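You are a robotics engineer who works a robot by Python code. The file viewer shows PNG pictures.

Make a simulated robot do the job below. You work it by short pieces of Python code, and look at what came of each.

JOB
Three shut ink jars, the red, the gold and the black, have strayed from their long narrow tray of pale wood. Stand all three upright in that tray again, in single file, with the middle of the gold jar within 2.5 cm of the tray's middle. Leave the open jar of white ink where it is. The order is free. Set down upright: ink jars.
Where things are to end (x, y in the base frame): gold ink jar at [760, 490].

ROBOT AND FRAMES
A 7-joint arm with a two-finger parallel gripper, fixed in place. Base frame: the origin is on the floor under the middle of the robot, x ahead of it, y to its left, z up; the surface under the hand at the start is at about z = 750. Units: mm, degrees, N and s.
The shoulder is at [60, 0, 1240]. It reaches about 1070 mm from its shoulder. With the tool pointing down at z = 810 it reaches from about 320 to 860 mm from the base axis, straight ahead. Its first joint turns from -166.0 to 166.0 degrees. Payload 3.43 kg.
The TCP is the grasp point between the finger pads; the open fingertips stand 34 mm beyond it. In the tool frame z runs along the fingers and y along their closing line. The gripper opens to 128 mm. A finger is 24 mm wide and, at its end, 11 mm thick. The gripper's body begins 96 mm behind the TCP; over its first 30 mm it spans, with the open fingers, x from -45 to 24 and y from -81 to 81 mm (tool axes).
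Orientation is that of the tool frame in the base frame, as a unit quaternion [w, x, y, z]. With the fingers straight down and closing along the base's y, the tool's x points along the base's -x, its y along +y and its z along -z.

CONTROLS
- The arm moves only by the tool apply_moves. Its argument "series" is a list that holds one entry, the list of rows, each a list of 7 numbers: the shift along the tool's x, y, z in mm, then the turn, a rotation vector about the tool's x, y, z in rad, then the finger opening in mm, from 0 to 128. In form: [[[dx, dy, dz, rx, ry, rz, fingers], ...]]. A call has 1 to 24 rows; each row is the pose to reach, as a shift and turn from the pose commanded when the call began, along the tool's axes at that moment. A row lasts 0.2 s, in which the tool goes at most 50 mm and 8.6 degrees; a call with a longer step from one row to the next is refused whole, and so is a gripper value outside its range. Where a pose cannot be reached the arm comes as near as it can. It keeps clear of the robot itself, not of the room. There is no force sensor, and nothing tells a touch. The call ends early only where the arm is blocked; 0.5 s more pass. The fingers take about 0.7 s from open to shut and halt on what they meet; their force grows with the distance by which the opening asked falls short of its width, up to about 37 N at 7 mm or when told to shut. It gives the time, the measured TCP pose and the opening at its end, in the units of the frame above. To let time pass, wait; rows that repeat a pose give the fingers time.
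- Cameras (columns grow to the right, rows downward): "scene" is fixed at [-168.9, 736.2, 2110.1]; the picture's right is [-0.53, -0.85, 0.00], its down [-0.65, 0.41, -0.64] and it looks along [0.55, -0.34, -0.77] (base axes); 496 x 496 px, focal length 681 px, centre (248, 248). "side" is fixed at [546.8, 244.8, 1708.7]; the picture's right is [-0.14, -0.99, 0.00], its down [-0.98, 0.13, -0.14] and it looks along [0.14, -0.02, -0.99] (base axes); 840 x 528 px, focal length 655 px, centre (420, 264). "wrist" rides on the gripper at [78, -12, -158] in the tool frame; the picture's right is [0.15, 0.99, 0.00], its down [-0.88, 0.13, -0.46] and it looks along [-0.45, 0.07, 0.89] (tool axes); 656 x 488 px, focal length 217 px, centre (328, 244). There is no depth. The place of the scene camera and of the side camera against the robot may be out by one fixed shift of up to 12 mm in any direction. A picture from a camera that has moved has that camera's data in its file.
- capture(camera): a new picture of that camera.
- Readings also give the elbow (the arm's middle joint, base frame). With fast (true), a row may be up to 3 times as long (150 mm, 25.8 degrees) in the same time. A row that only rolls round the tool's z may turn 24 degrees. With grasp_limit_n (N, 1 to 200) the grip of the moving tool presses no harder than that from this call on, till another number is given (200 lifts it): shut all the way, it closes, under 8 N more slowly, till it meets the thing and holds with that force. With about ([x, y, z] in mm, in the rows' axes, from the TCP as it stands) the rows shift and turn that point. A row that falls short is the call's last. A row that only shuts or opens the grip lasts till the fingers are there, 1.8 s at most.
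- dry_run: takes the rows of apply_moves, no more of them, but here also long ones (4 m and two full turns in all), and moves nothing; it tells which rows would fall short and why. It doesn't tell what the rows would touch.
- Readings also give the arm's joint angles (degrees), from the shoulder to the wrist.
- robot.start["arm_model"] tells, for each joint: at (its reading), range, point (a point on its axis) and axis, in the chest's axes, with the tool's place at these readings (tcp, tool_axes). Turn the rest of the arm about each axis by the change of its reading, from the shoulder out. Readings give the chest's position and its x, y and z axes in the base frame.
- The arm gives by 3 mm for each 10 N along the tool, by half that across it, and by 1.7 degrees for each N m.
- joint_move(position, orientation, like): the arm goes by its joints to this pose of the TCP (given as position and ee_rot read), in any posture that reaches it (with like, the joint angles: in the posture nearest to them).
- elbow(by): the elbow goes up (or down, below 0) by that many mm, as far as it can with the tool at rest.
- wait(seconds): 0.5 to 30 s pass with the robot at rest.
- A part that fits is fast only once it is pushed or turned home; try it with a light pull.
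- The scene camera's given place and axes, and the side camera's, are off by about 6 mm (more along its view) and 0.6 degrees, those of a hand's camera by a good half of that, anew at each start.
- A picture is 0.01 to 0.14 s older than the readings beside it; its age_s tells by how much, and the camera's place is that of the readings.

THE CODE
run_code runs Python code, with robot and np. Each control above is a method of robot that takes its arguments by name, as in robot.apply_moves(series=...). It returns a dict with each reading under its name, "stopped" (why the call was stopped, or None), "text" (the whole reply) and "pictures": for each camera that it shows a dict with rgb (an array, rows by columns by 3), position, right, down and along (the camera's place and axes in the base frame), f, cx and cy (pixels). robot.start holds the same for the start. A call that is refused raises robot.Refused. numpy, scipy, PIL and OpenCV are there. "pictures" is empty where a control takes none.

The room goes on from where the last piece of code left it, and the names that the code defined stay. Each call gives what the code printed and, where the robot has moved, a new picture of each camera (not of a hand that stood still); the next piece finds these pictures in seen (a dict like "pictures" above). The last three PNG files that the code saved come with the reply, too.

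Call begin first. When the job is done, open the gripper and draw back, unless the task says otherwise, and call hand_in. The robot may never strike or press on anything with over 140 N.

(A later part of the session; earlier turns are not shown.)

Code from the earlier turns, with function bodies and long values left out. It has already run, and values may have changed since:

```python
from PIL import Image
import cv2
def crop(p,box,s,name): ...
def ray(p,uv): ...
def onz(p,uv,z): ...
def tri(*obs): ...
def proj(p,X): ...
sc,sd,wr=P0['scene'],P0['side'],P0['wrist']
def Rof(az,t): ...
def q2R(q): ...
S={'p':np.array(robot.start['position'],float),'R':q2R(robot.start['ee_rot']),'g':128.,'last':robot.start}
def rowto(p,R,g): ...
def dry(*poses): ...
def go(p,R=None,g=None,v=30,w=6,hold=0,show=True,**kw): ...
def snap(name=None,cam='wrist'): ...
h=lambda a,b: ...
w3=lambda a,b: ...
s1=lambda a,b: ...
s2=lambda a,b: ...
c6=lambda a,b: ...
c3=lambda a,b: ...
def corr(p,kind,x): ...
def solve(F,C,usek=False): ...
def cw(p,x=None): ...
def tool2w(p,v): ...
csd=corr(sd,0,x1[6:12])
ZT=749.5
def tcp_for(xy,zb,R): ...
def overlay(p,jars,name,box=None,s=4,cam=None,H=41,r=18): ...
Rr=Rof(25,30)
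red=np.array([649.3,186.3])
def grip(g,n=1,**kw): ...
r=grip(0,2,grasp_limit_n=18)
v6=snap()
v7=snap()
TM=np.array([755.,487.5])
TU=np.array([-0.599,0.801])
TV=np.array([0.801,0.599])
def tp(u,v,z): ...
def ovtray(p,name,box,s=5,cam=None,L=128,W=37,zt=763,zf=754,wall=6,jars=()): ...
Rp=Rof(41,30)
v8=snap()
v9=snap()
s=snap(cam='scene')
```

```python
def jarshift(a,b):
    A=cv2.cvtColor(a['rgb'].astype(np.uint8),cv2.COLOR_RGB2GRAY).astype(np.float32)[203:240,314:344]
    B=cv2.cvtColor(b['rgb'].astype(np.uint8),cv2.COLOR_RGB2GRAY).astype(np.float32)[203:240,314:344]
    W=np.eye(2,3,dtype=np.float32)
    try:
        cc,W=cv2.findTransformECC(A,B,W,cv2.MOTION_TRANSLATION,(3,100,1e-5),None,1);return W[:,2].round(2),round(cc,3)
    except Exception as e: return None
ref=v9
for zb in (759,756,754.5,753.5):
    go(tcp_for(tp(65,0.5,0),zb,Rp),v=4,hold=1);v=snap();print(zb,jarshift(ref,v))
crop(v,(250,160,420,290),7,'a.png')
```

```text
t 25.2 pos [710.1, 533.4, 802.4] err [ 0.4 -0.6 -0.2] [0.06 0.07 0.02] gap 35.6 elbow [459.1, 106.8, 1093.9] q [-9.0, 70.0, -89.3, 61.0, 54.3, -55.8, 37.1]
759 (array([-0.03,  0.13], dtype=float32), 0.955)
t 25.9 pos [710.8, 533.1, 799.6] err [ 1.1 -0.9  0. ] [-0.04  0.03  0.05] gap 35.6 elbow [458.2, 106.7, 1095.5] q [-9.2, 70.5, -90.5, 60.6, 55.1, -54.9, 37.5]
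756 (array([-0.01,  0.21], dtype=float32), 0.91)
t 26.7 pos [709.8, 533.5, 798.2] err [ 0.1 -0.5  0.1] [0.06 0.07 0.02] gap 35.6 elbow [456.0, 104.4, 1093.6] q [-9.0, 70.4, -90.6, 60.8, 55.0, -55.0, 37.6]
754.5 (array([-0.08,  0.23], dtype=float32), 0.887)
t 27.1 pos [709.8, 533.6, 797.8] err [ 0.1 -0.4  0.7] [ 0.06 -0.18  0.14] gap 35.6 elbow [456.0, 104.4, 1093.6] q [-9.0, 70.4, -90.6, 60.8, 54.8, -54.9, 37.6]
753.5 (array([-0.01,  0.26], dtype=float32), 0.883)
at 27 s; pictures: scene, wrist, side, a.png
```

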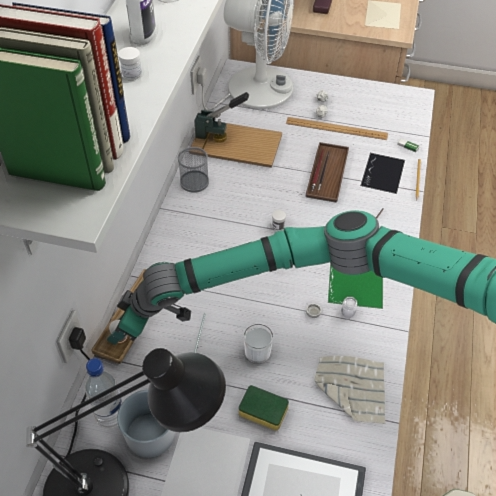

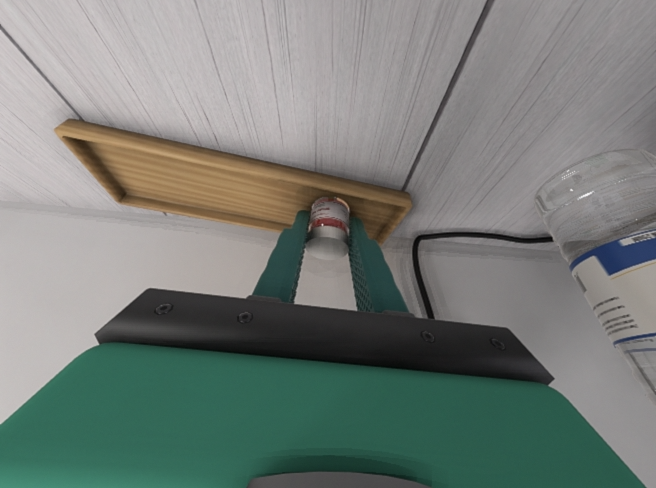

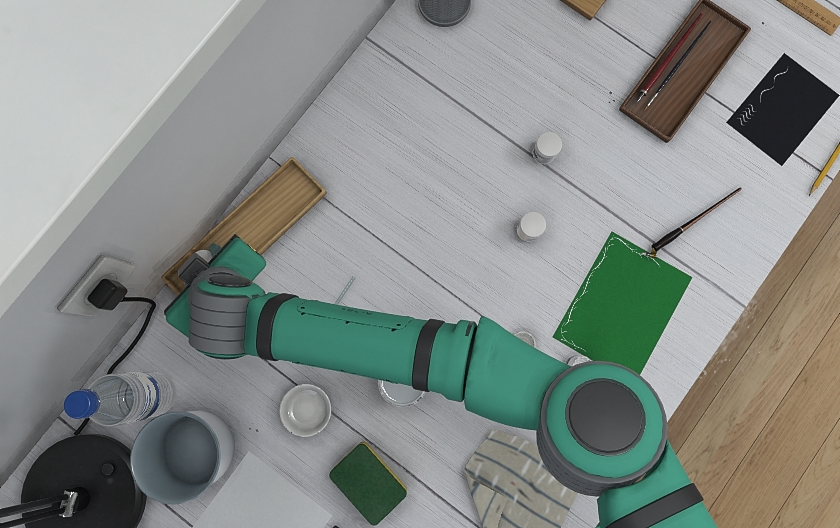

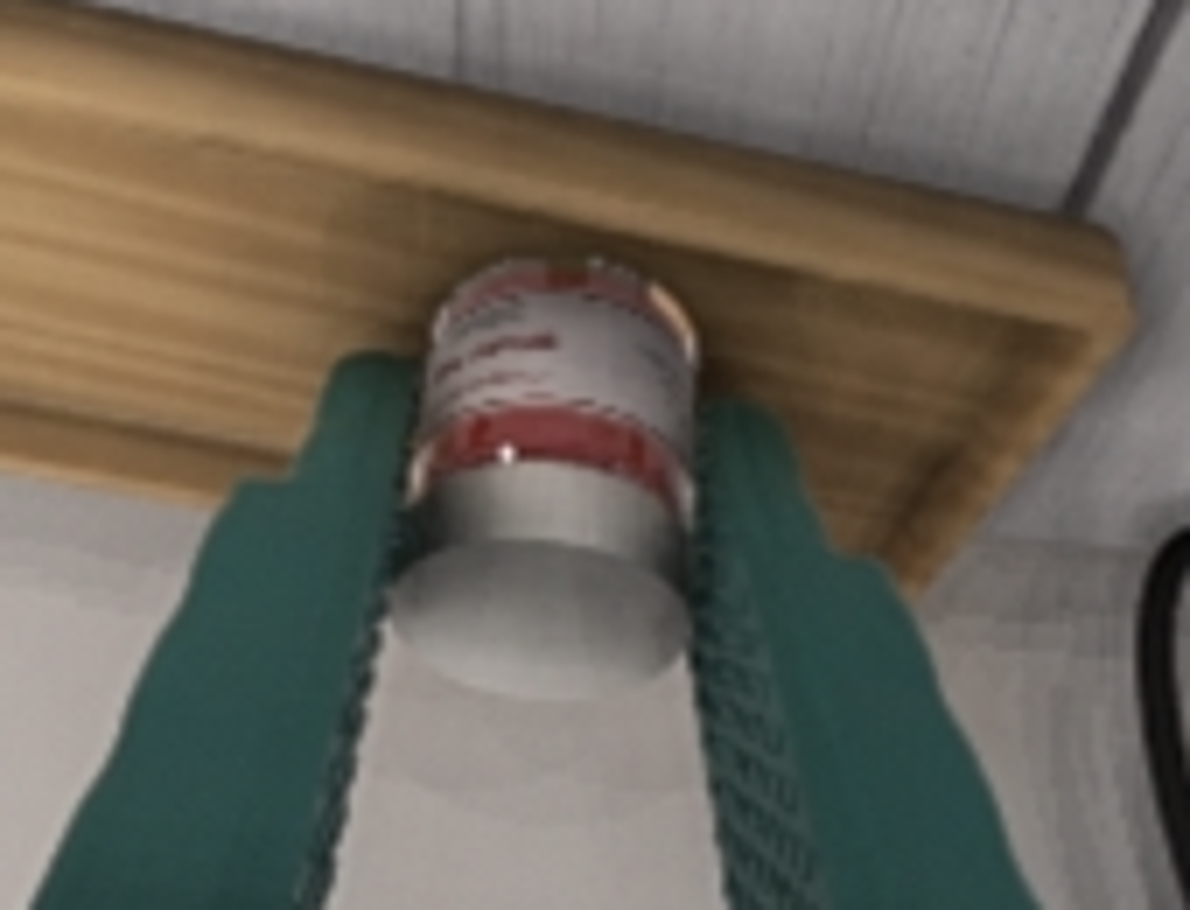

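```python
go(tcp_for(tp(65,0.5,0),752,Rp),v=4,hold=2);v=snap();print(jarshift(ref,v))
```

```text
t 28.3 pos [710.6, 534.2, 797.9] err [0.9 0.2 2.3] [-0.   -0.19 -0.11] gap 35.6 elbow [457.3, 105.2, 1092.8] q [-9.2, 70.3, -90.5, 60.4, 54.8, -54.8, 37.4]
(array([-0.03,  0.25], dtype=float32), 0.883)
at 28 s; pictures: scene, wrist, side
```

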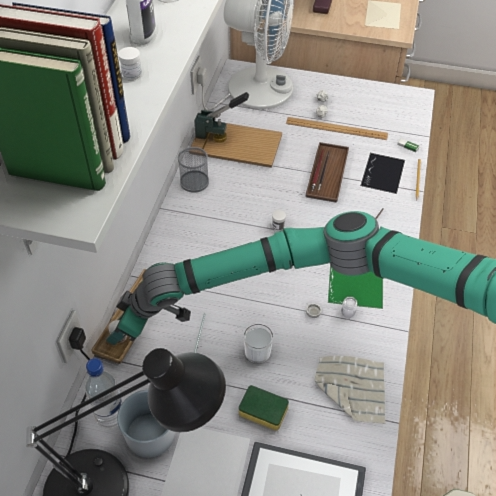

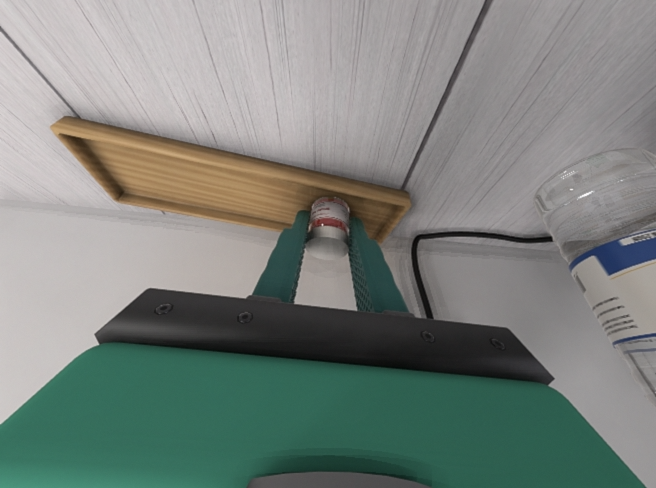

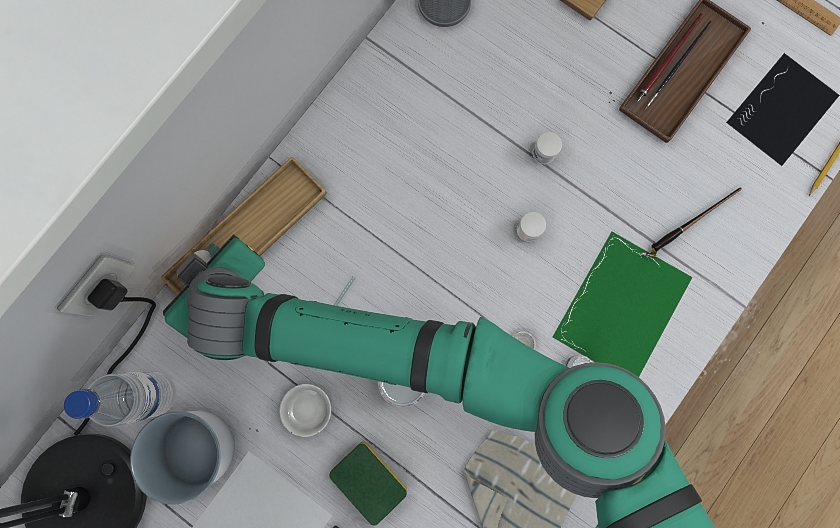

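```python
go(tcp_for(tp(65,0.5,0),753.5,Rp),v=4,hold=1)
grip(42,2);grip(54,2)
v=snap();crop(v,(250,160,420,290),6,'a.png')
go(S['p']-75*Rp[:,2],v=15,hold=0)
go(tcp_for(tp(10,-90,0),825,Rp),v=25,hold=1)
v10=snap();overlay(v10,[tp(65,0.5,754)],'b.png',box=(200,130,460,290),s=5)
s=snap(cam='side');ovtray(s,'c.png',(150,145,340,325),cam=csd)
```

```text
t 28.9 pos [711.1, 532.7, 798.6] err [ 1.4 -1.3  1.5] [ 0.02 -0.08  0.15] gap 35.6 elbow [457.3, 106.3, 1093.4] q [-9.1, 70.3, -90.4, 60.5, 54.9, -54.9, 37.3]
t 29.9 pos [711.1, 532.8, 796.3] gap 41.4 None
t 31.0 pos [710.2, 531.5, 796.3] gap 53.7 None
t 32.9 pos [679.6, 509.5, 862.2] err [-1.8  0.1  0.2] [ 0.2  -0.25  0.1 ] gap 53.7 elbow [475.4, 57.2, 1119.4] q [-2.3, 73.6, -90.2, 76.4, 53.6, -63.1, 43.9]
t 34.6 pos [669.5, 434.5, 869.1] err [-0.6 -1.2  0.5] [ 0.03 -0.17  0.03] gap 53.7 elbow [477.5, -24.7, 1117.7] q [8.7, 73.7, -92.6, 89.2, 52.6, -65.0, 45.6]
at 35 s; pictures: scene, wrist, side, a.png, b.png, c.png
```

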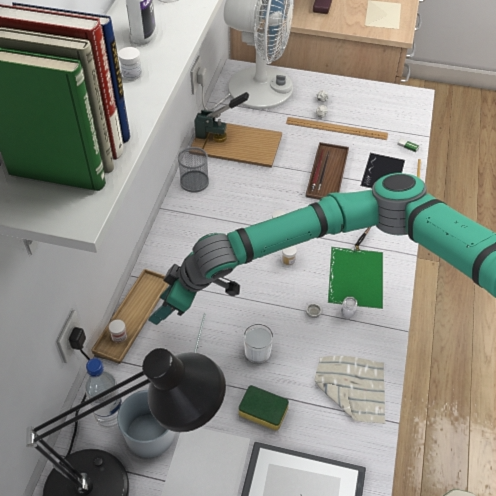

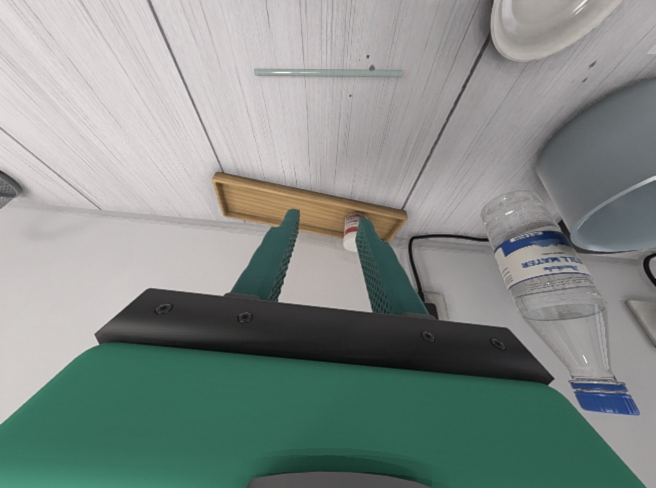

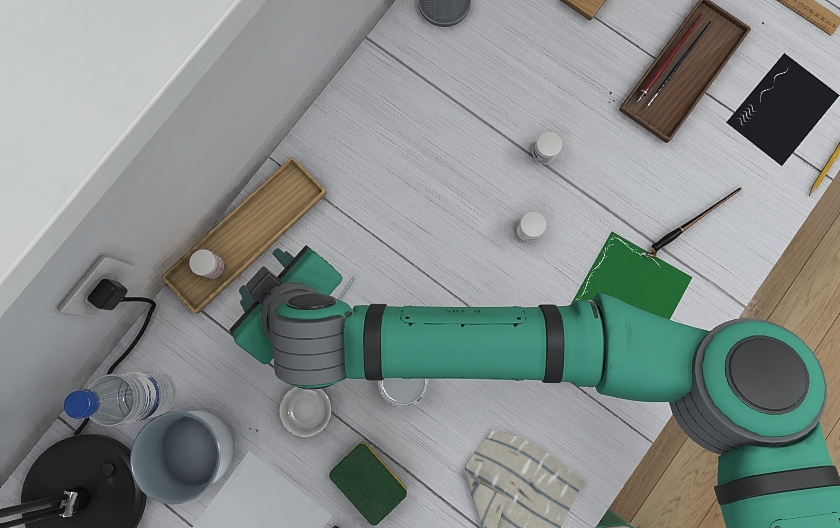

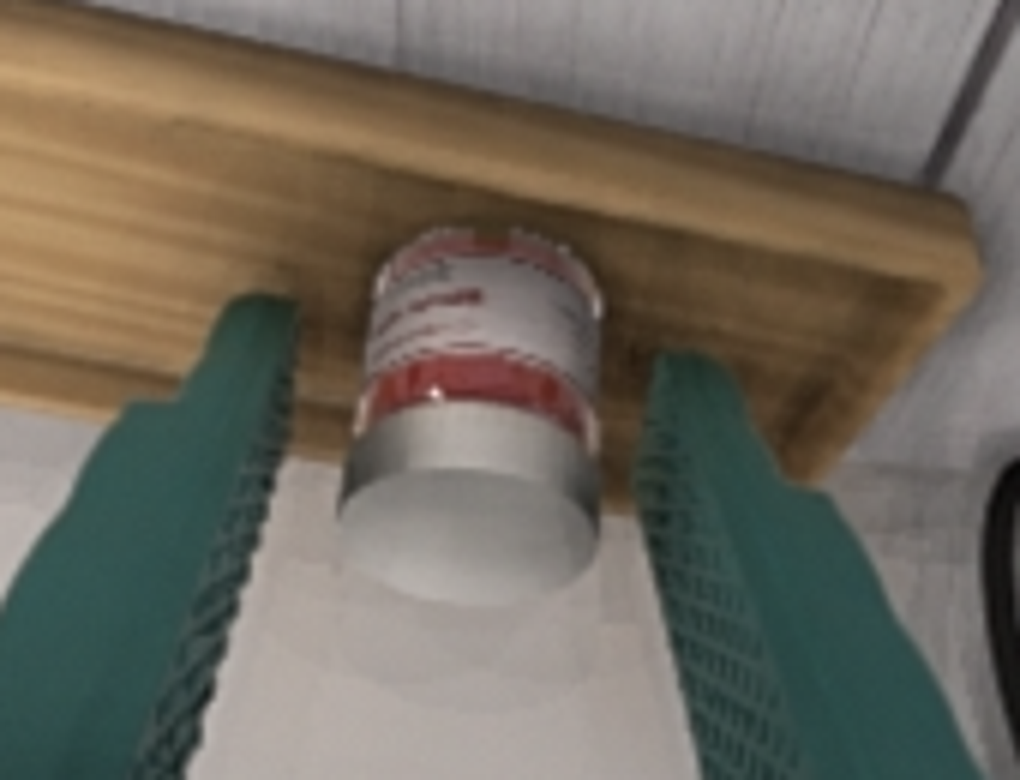

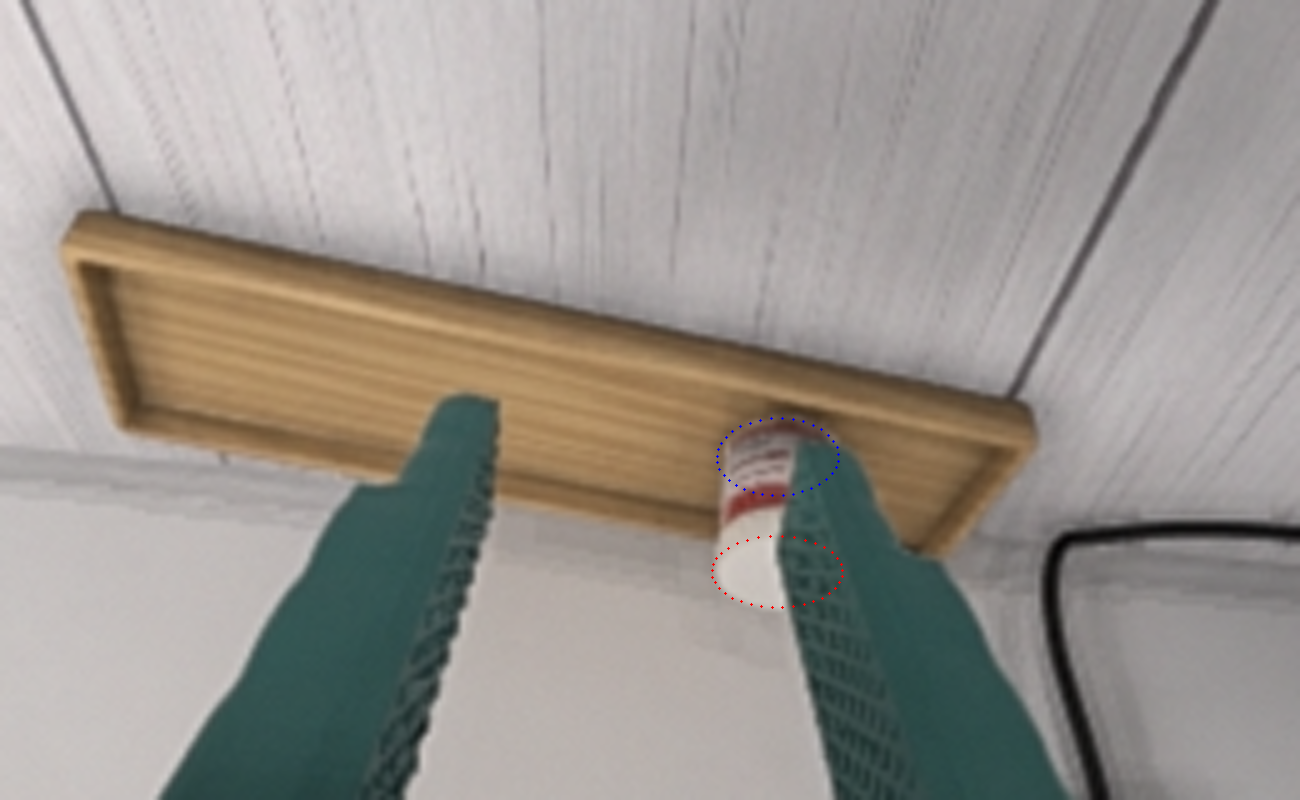

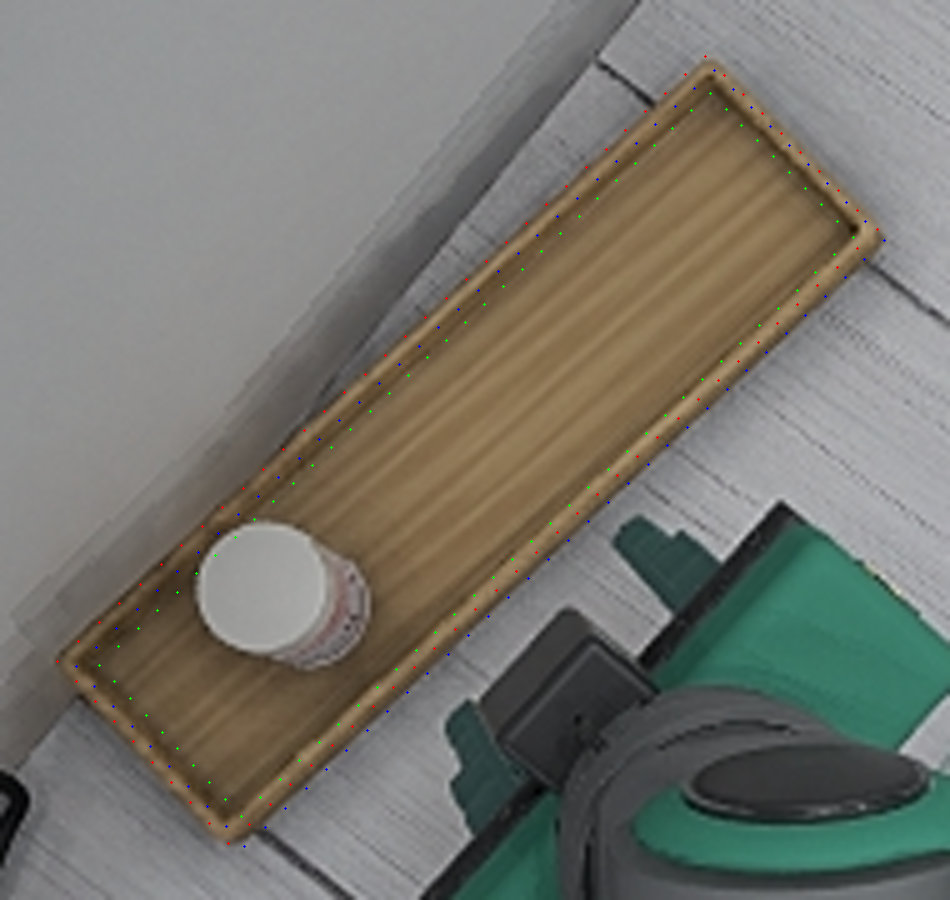

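```python
gold=np.array([705.8,74.3]);Rg=Rof(20,30)
go((680,230,880),Rof(30,30),g=76)
go(tcp_for(gold,ZT,Rg)-70*Rg[:,2],Rg,hold=1);v=snap()
overlay(v,[(*gold,ZT)],'a.png',s=6)
```

```text
t 37.3 pos [679.9, 227.2, 879.9] err [-0.1 -2.8 -0.1] [-0.12  0.23 -0.2 ] gap 75.7 elbow [428.5, -194.8, 1110.9] q [33.4, 73.4, -95.4, 106.7, 50.9, -68.8, 48.1]
t 39.6 pos [664.6, 56.9, 854.0] err [ 0.1 -2.4  0.3] [-0.1  -0.15 -0.01] gap 75.7 elbow [334.0, -312.5, 1099.6] q [54.0, 72.2, -100.9, 114.3, 47.7, -66.1, 47.4]
at 40 s; pictures: scene, wrist, side, a.png
```

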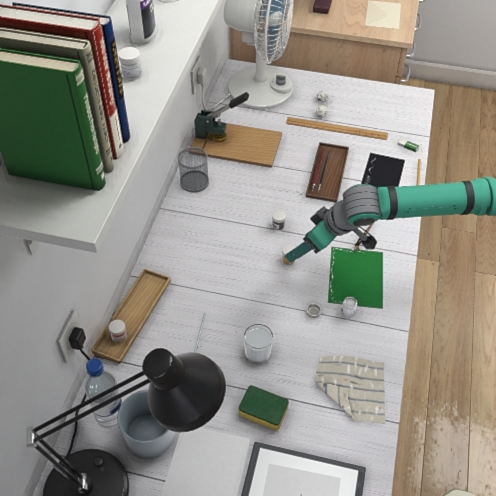

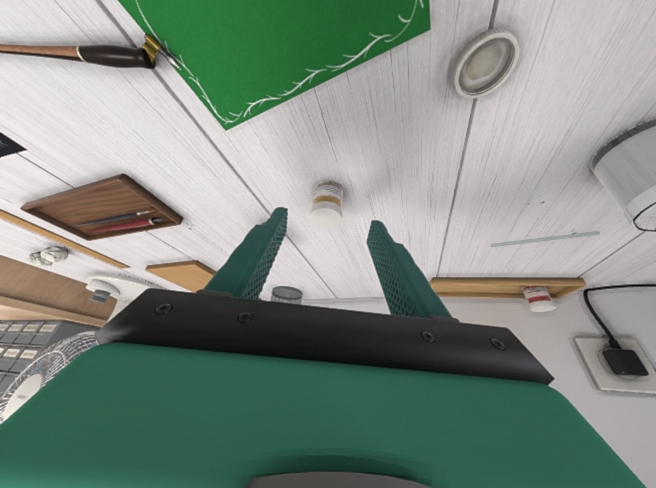

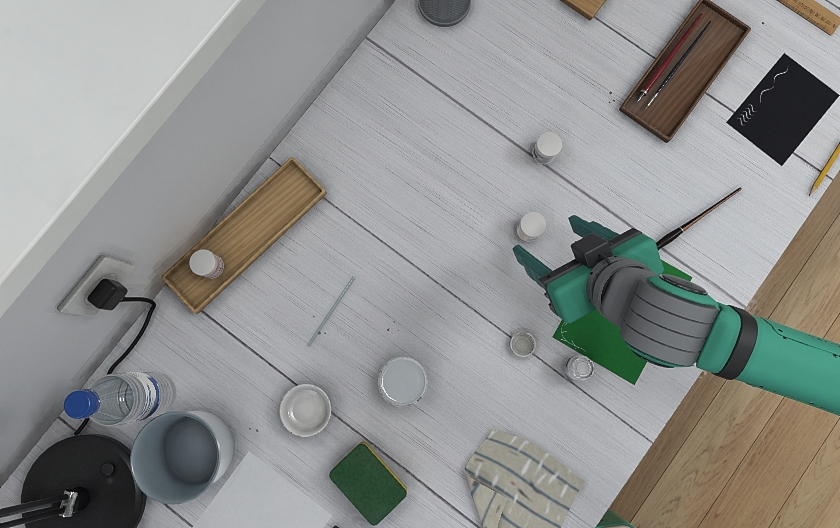

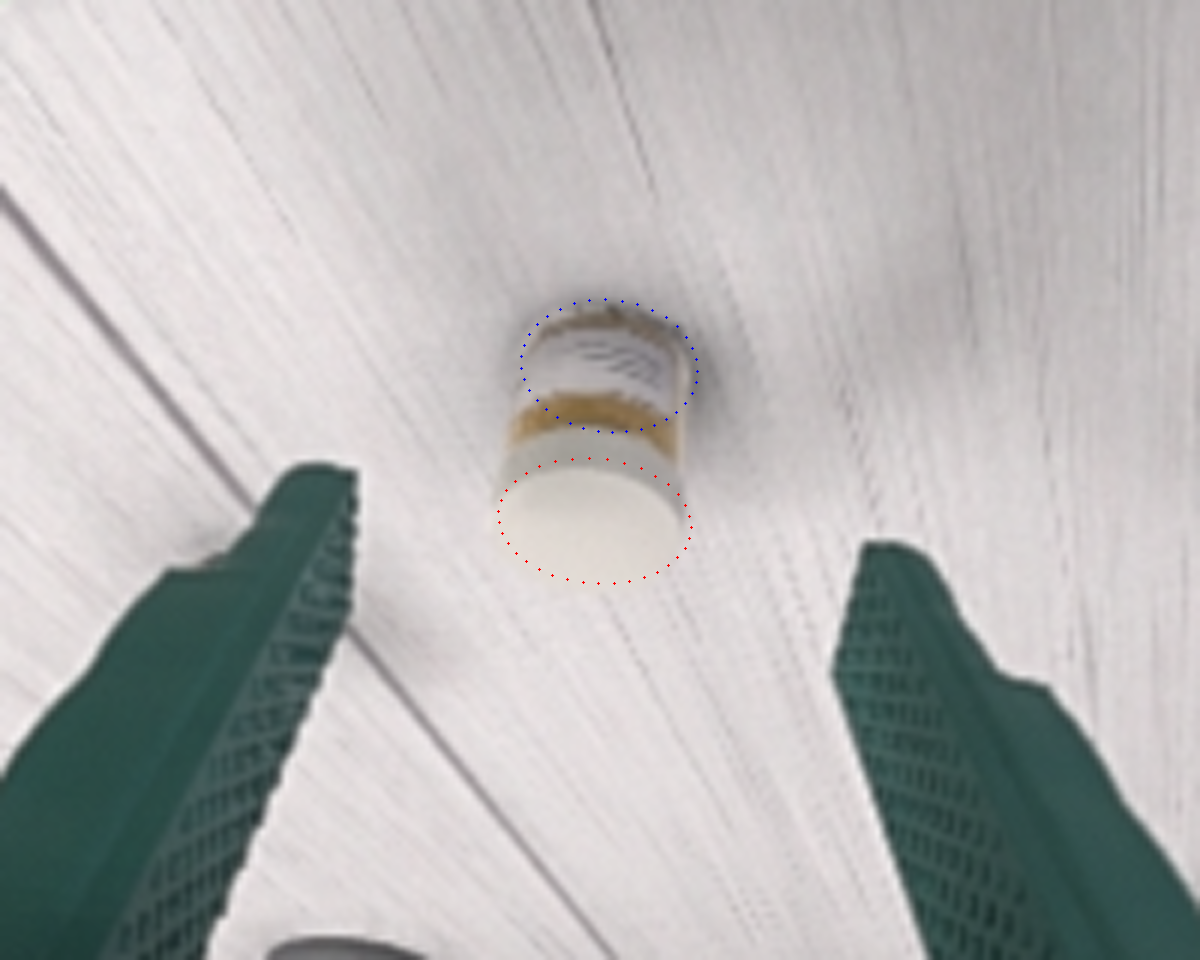

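```python
go(tcp_for(gold,ZT,Rg)-2.0*Rg[:,1],Rg,v=15,hold=1)
grip(50,2);v=snap()
overlay(v,[(*gold,ZT)],'a.png',s=6)
```

```text
t 41.8 pos [697.3, 68.4, 793.2] err [-0.7 -0.9  0.1] [-0.13 -0.14 -0.12] gap 75.7 elbow [348.8, -282.7, 1072.6] q [49.7, 68.7, -103.4, 104.2, 44.9, -60.4, 45.1]
t 43.3 pos [696.4, 65.8, 793.4] gap 50.5 None
at 43 s; pictures: scene, wrist, side, a.png
```

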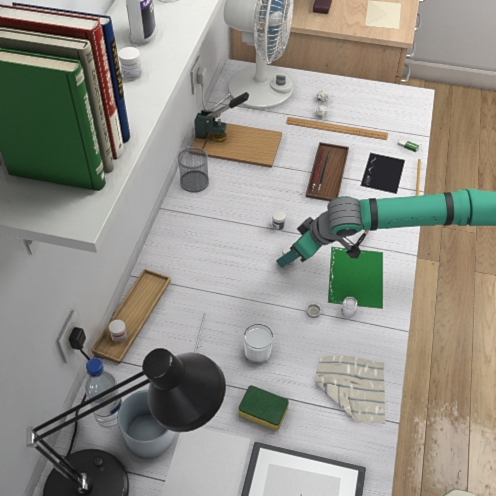

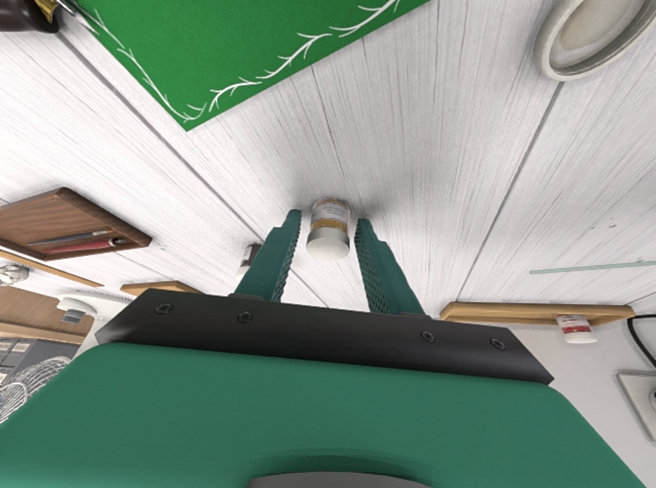

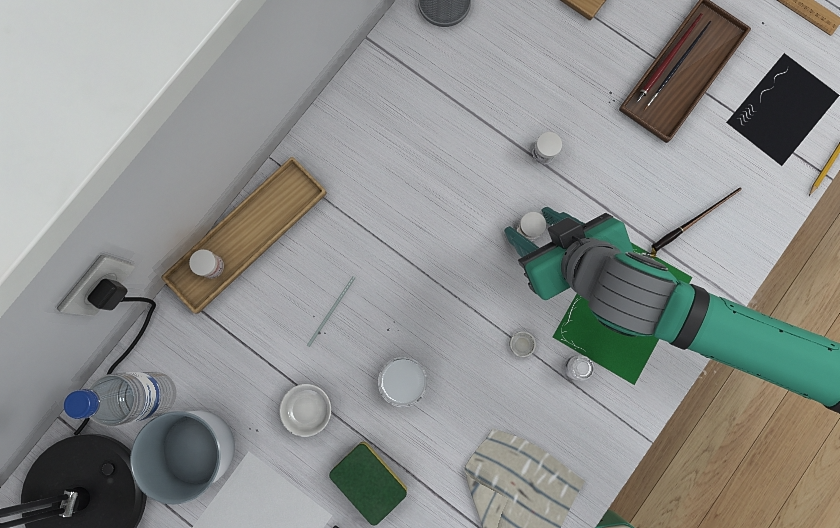

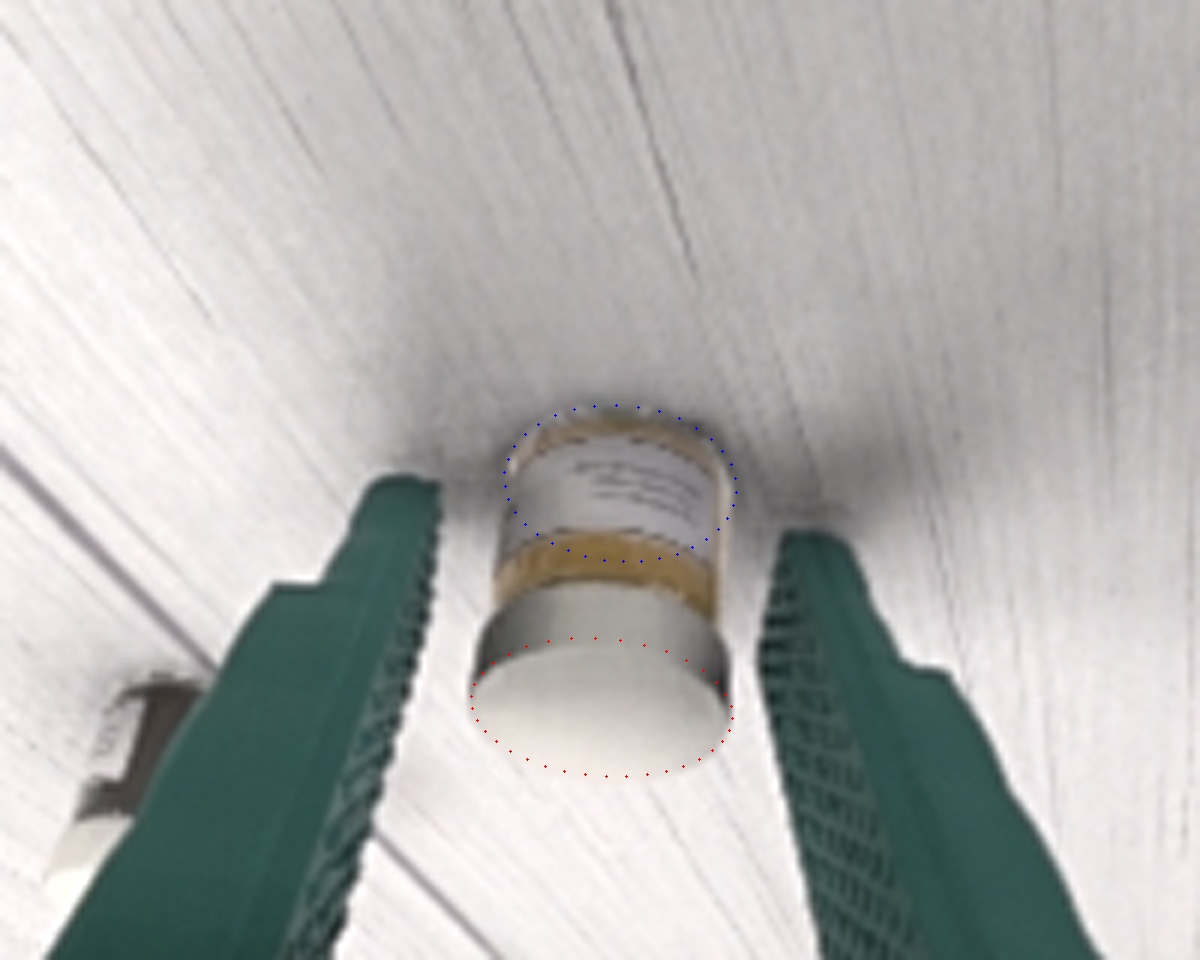

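```python
r=grip(0,2,grasp_limit_n=18);gz=r['position'][2]
assert 32<r['finger_gap']<39
ref=snap()
go(S['p']+[0,0,55],v=15,hold=1);v=snap();print(jarshift(ref,v))
Rp=Rof(38,30)
go((700,300,860),Rof(31,30))
go(tcp_for(tp(0,0,0),810,Rp),Rp,v=25)
go(tcp_for(tp(0,0.5,0),768,Rp),Rp,v=12,hold=1);v=snap();print(jarshift(ref,v));ref=v
ovtray(v,'a.png',(200,150,460,290))
s=snap(cam='side');crop(s,(140,130,380,350),4,'b.png')
```

```text
t 44.8 pos [699.1, 65.5, 793.1] gap 35.6 None
t 46.7 pos [697.3, 68.6, 846.5] err [-0.7 -0.7 -1.6] [-0.13 -0.14 -0.12] gap 35.6 elbow [357.9, -285.7, 1103.5] q [49.7, 72.3, -99.7, 108.0, 49.1, -64.3, 45.6]
(array([-0.06, -0.03], dtype=float32), 0.847)
t 49.5 pos [699.3, 299.1, 859.8] err [-0.7 -0.9 -0.2] [0.02 0.18 0.16] gap 35.6 elbow [455.9, -126.6, 1106.1] q [23.3, 72.3, -94.6, 97.1, 49.9, -66.9, 48.9]
t 52.5 pos [748.3, 481.4, 853.0] err [ 0.4 -0.6 -0.6] [-0.08 -0.06 -0.05] gap 35.6 elbow [475.0, 61.8, 1117.0] q [-2.9, 73.6, -88.6, 65.4, 57.0, -59.2, 36.4]
t 54.9 pos [750.4, 478.8, 812.5] err [ 2.1 -3.5  0.9] [ 0.01 -0.18  0.15] gap 35.6 elbow [467.5, 66.3, 1099.3] q [-3.6, 71.1, -90.0, 62.1, 56.0, -55.7, 35.7]
(array([-0.32, -0.14], dtype=float32), 0.801)
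at 55 s; pictures: scene, wrist, side, a.png, b.png
```

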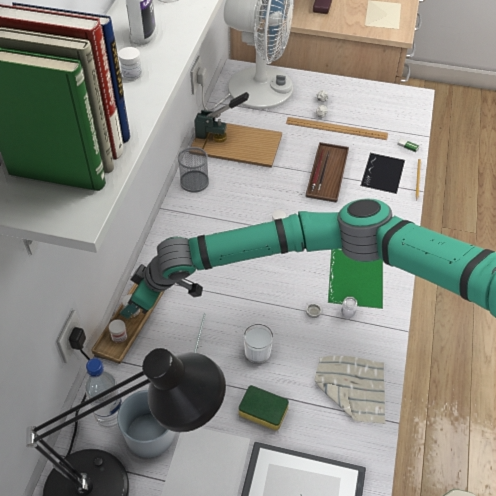

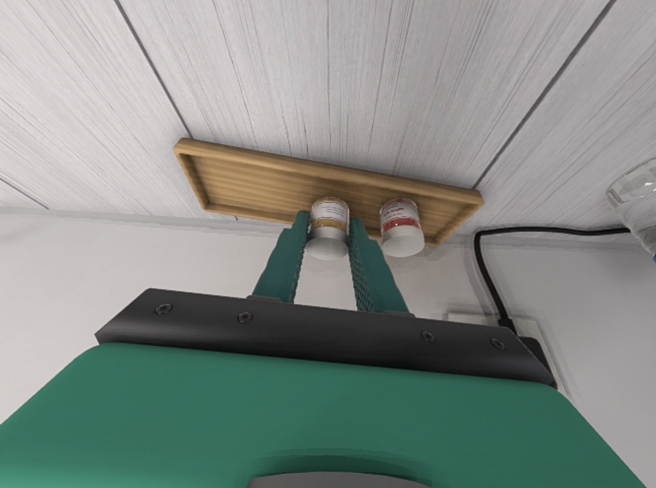

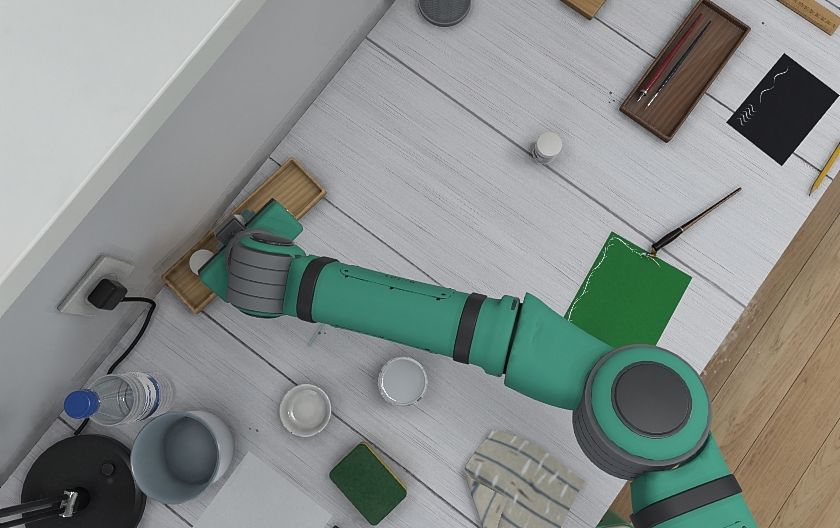

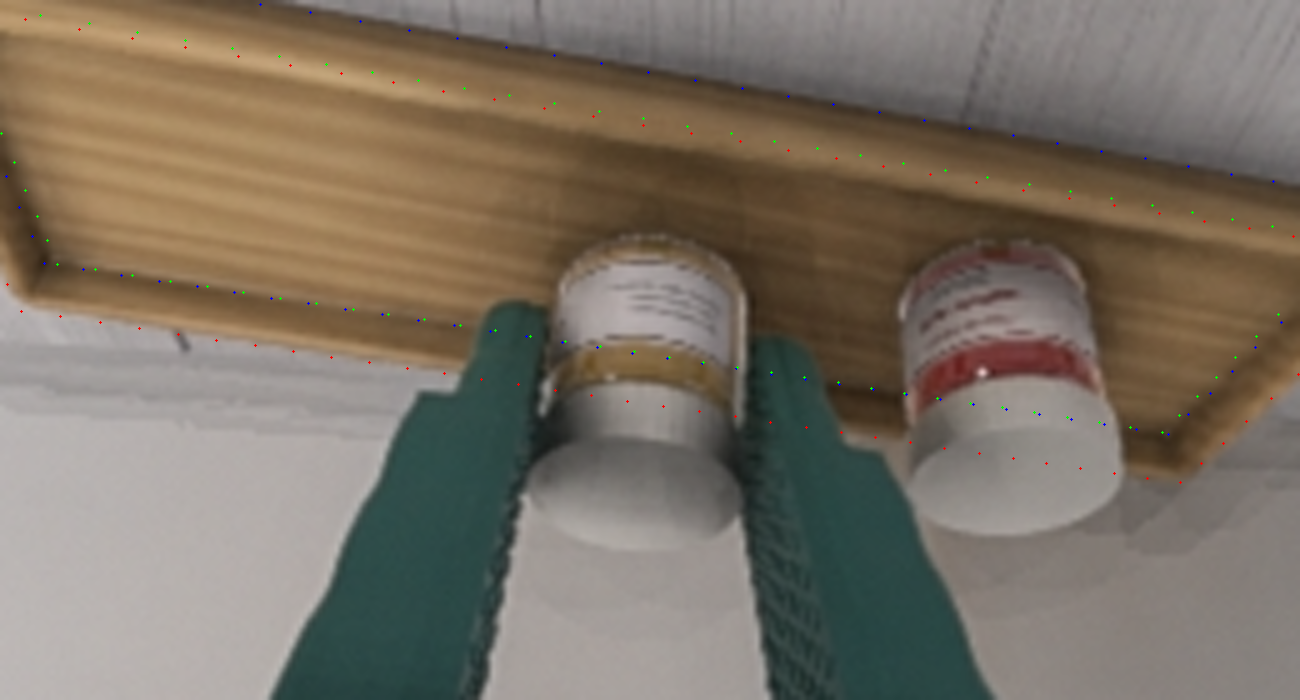

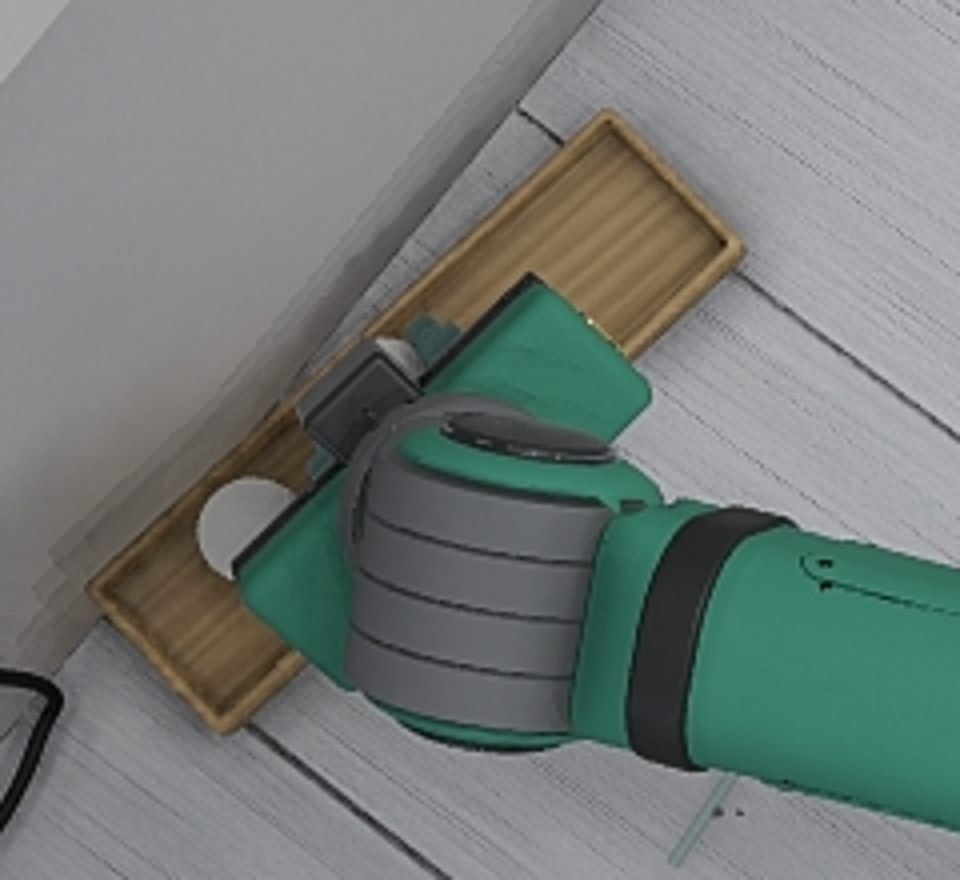

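```python
for zb in (759,755.5,754,752.8):
    go(tcp_for(tp(-1.5,0.5,0),zb,Rp),v=4,hold=1);v=snap();print(zb,jarshift(ref,v))
crop(v,(250,160,450,290),6,'a.png')
```

```text
t 56.7 pos [749.6, 478.2, 801.8] err [ 0.4 -2.9 -0.8] [-0.08 -0.06 -0.05] gap 35.6 elbow [460.8, 67.6, 1095.5] q [-4.0, 70.3, -90.0, 61.3, 55.4, -55.0, 35.5]
759 (array([0.01, 0.39], dtype=float32), 0.895)
t 57.3 pos [749.2, 480.0, 799.7] err [-0.  -1.1  0.6] [-0.08 -0.06 -0.05] gap 35.6 elbow [466.6, 72.3, 1091.9] q [-4.2, 70.1, -90.0, 61.2, 55.2, -54.9, 35.6]
755.5 (array([-0.04,  0.55], dtype=float32), 0.836)
t 58.3 pos [749.2, 480.8, 797.5] err [-0.  -0.3 -0.1] [-0.11 -0.05 -0.15] gap 35.6 elbow [462.3, 72.3, 1092.5] q [-4.4, 70.0, -89.9, 60.8, 55.2, -54.8, 35.3]
754 (array([0.11, 0.64], dtype=float32), 0.791)
t 58.8 pos [749.1, 479.4, 798.7] err [-0.1 -1.7  2.3] [-0.02 -0.17  0.05] gap 35.6 elbow [462.5, 71.8, 1090.7] q [-4.1, 69.9, -89.9, 61.1, 55.0, -54.7, 35.4]
752.8 (array([0.05, 0.6 ], dtype=float32), 0.79)
at 59 s; pictures: scene, wrist, side, a.png
```

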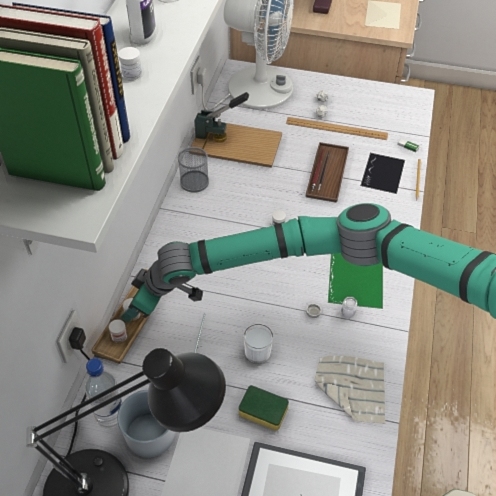

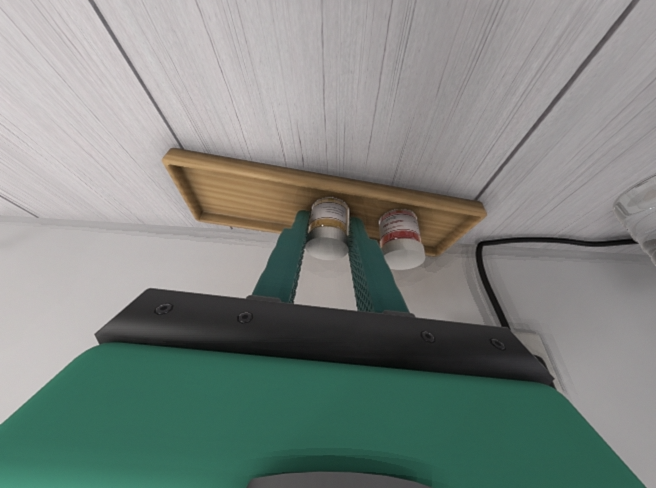

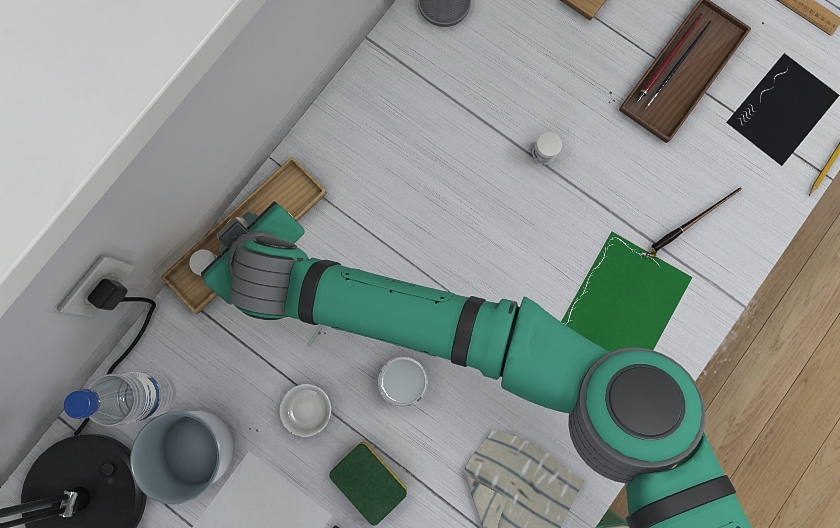

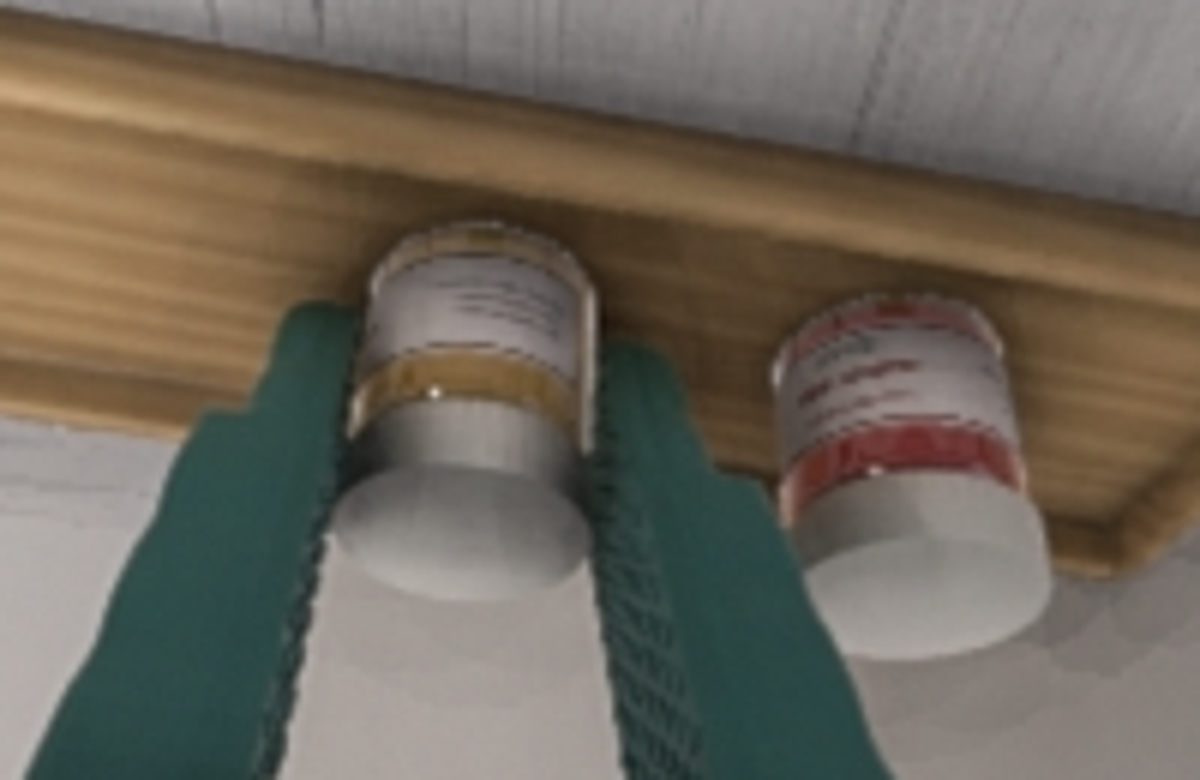

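```python
grip(45,3)
v=snap();crop(v,(250,160,450,290),5,'a.png')
go(S['p']-75*Rp[:,2],v=12,hold=0)
go(tcp_for(tp(-20,-100,0),830,Rp),v=25,hold=1)
s=snap(cam='side');ovtray(s,'b.png',(150,145,340,325),cam=csd)
black=np.array([819.,32.5]);Rb=Rof(12,30)
go(tcp_for(black,ZT+10,Rb)-90*Rb[:,2],Rb,g=76)
go(tcp_for(black,ZT,Rb)-70*Rb[:,2],Rb,hold=1);v=snap()
overlay(v,[(*black,ZT)],'c.png',s=6)
```

```text
t 59.8 pos [748.6, 478.4, 795.8] gap 44.7 None
t 62.2 pos [718.8, 456.2, 860.2] err [-0.9 -1.8 -1.1] [-0.19 -0.1  -0.02] gap 44.7 elbow [479.5, 18.0, 1118.1] q [2.8, 73.8, -90.7, 76.5, 54.8, -62.0, 42.0]
t 63.5 pos [679.7, 405.8, 872.1] err [-0.1 -0.2 -1.5] [-0.19 -0.1  -0.02] gap 44.7 elbow [476.3, -45.5, 1113.3] q [11.7, 73.5, -92.5, 91.1, 51.9, -66.1, 47.0]
t 67.9 pos [765.9, 21.4, 880.4] err [-0.3  0.1 -0.6] [-0.08  0.04  0.14] gap 76.0 elbow [375.4, -283.3, 1122.7] q [47.7, 74.6, -94.2, 98.0, 54.1, -65.4, 43.9]
t 68.6 pos [776.7, 22.6, 852.3] err [ 0.7 -0.8 -1.4] [-0.22  0.03  0.06] gap 76.0 elbow [376.1, -272.2, 1110.5] q [46.2, 73.1, -95.6, 94.1, 53.0, -62.6, 42.8]
at 69 s; pictures: scene, wrist, side, a.png, b.png, c.png
```

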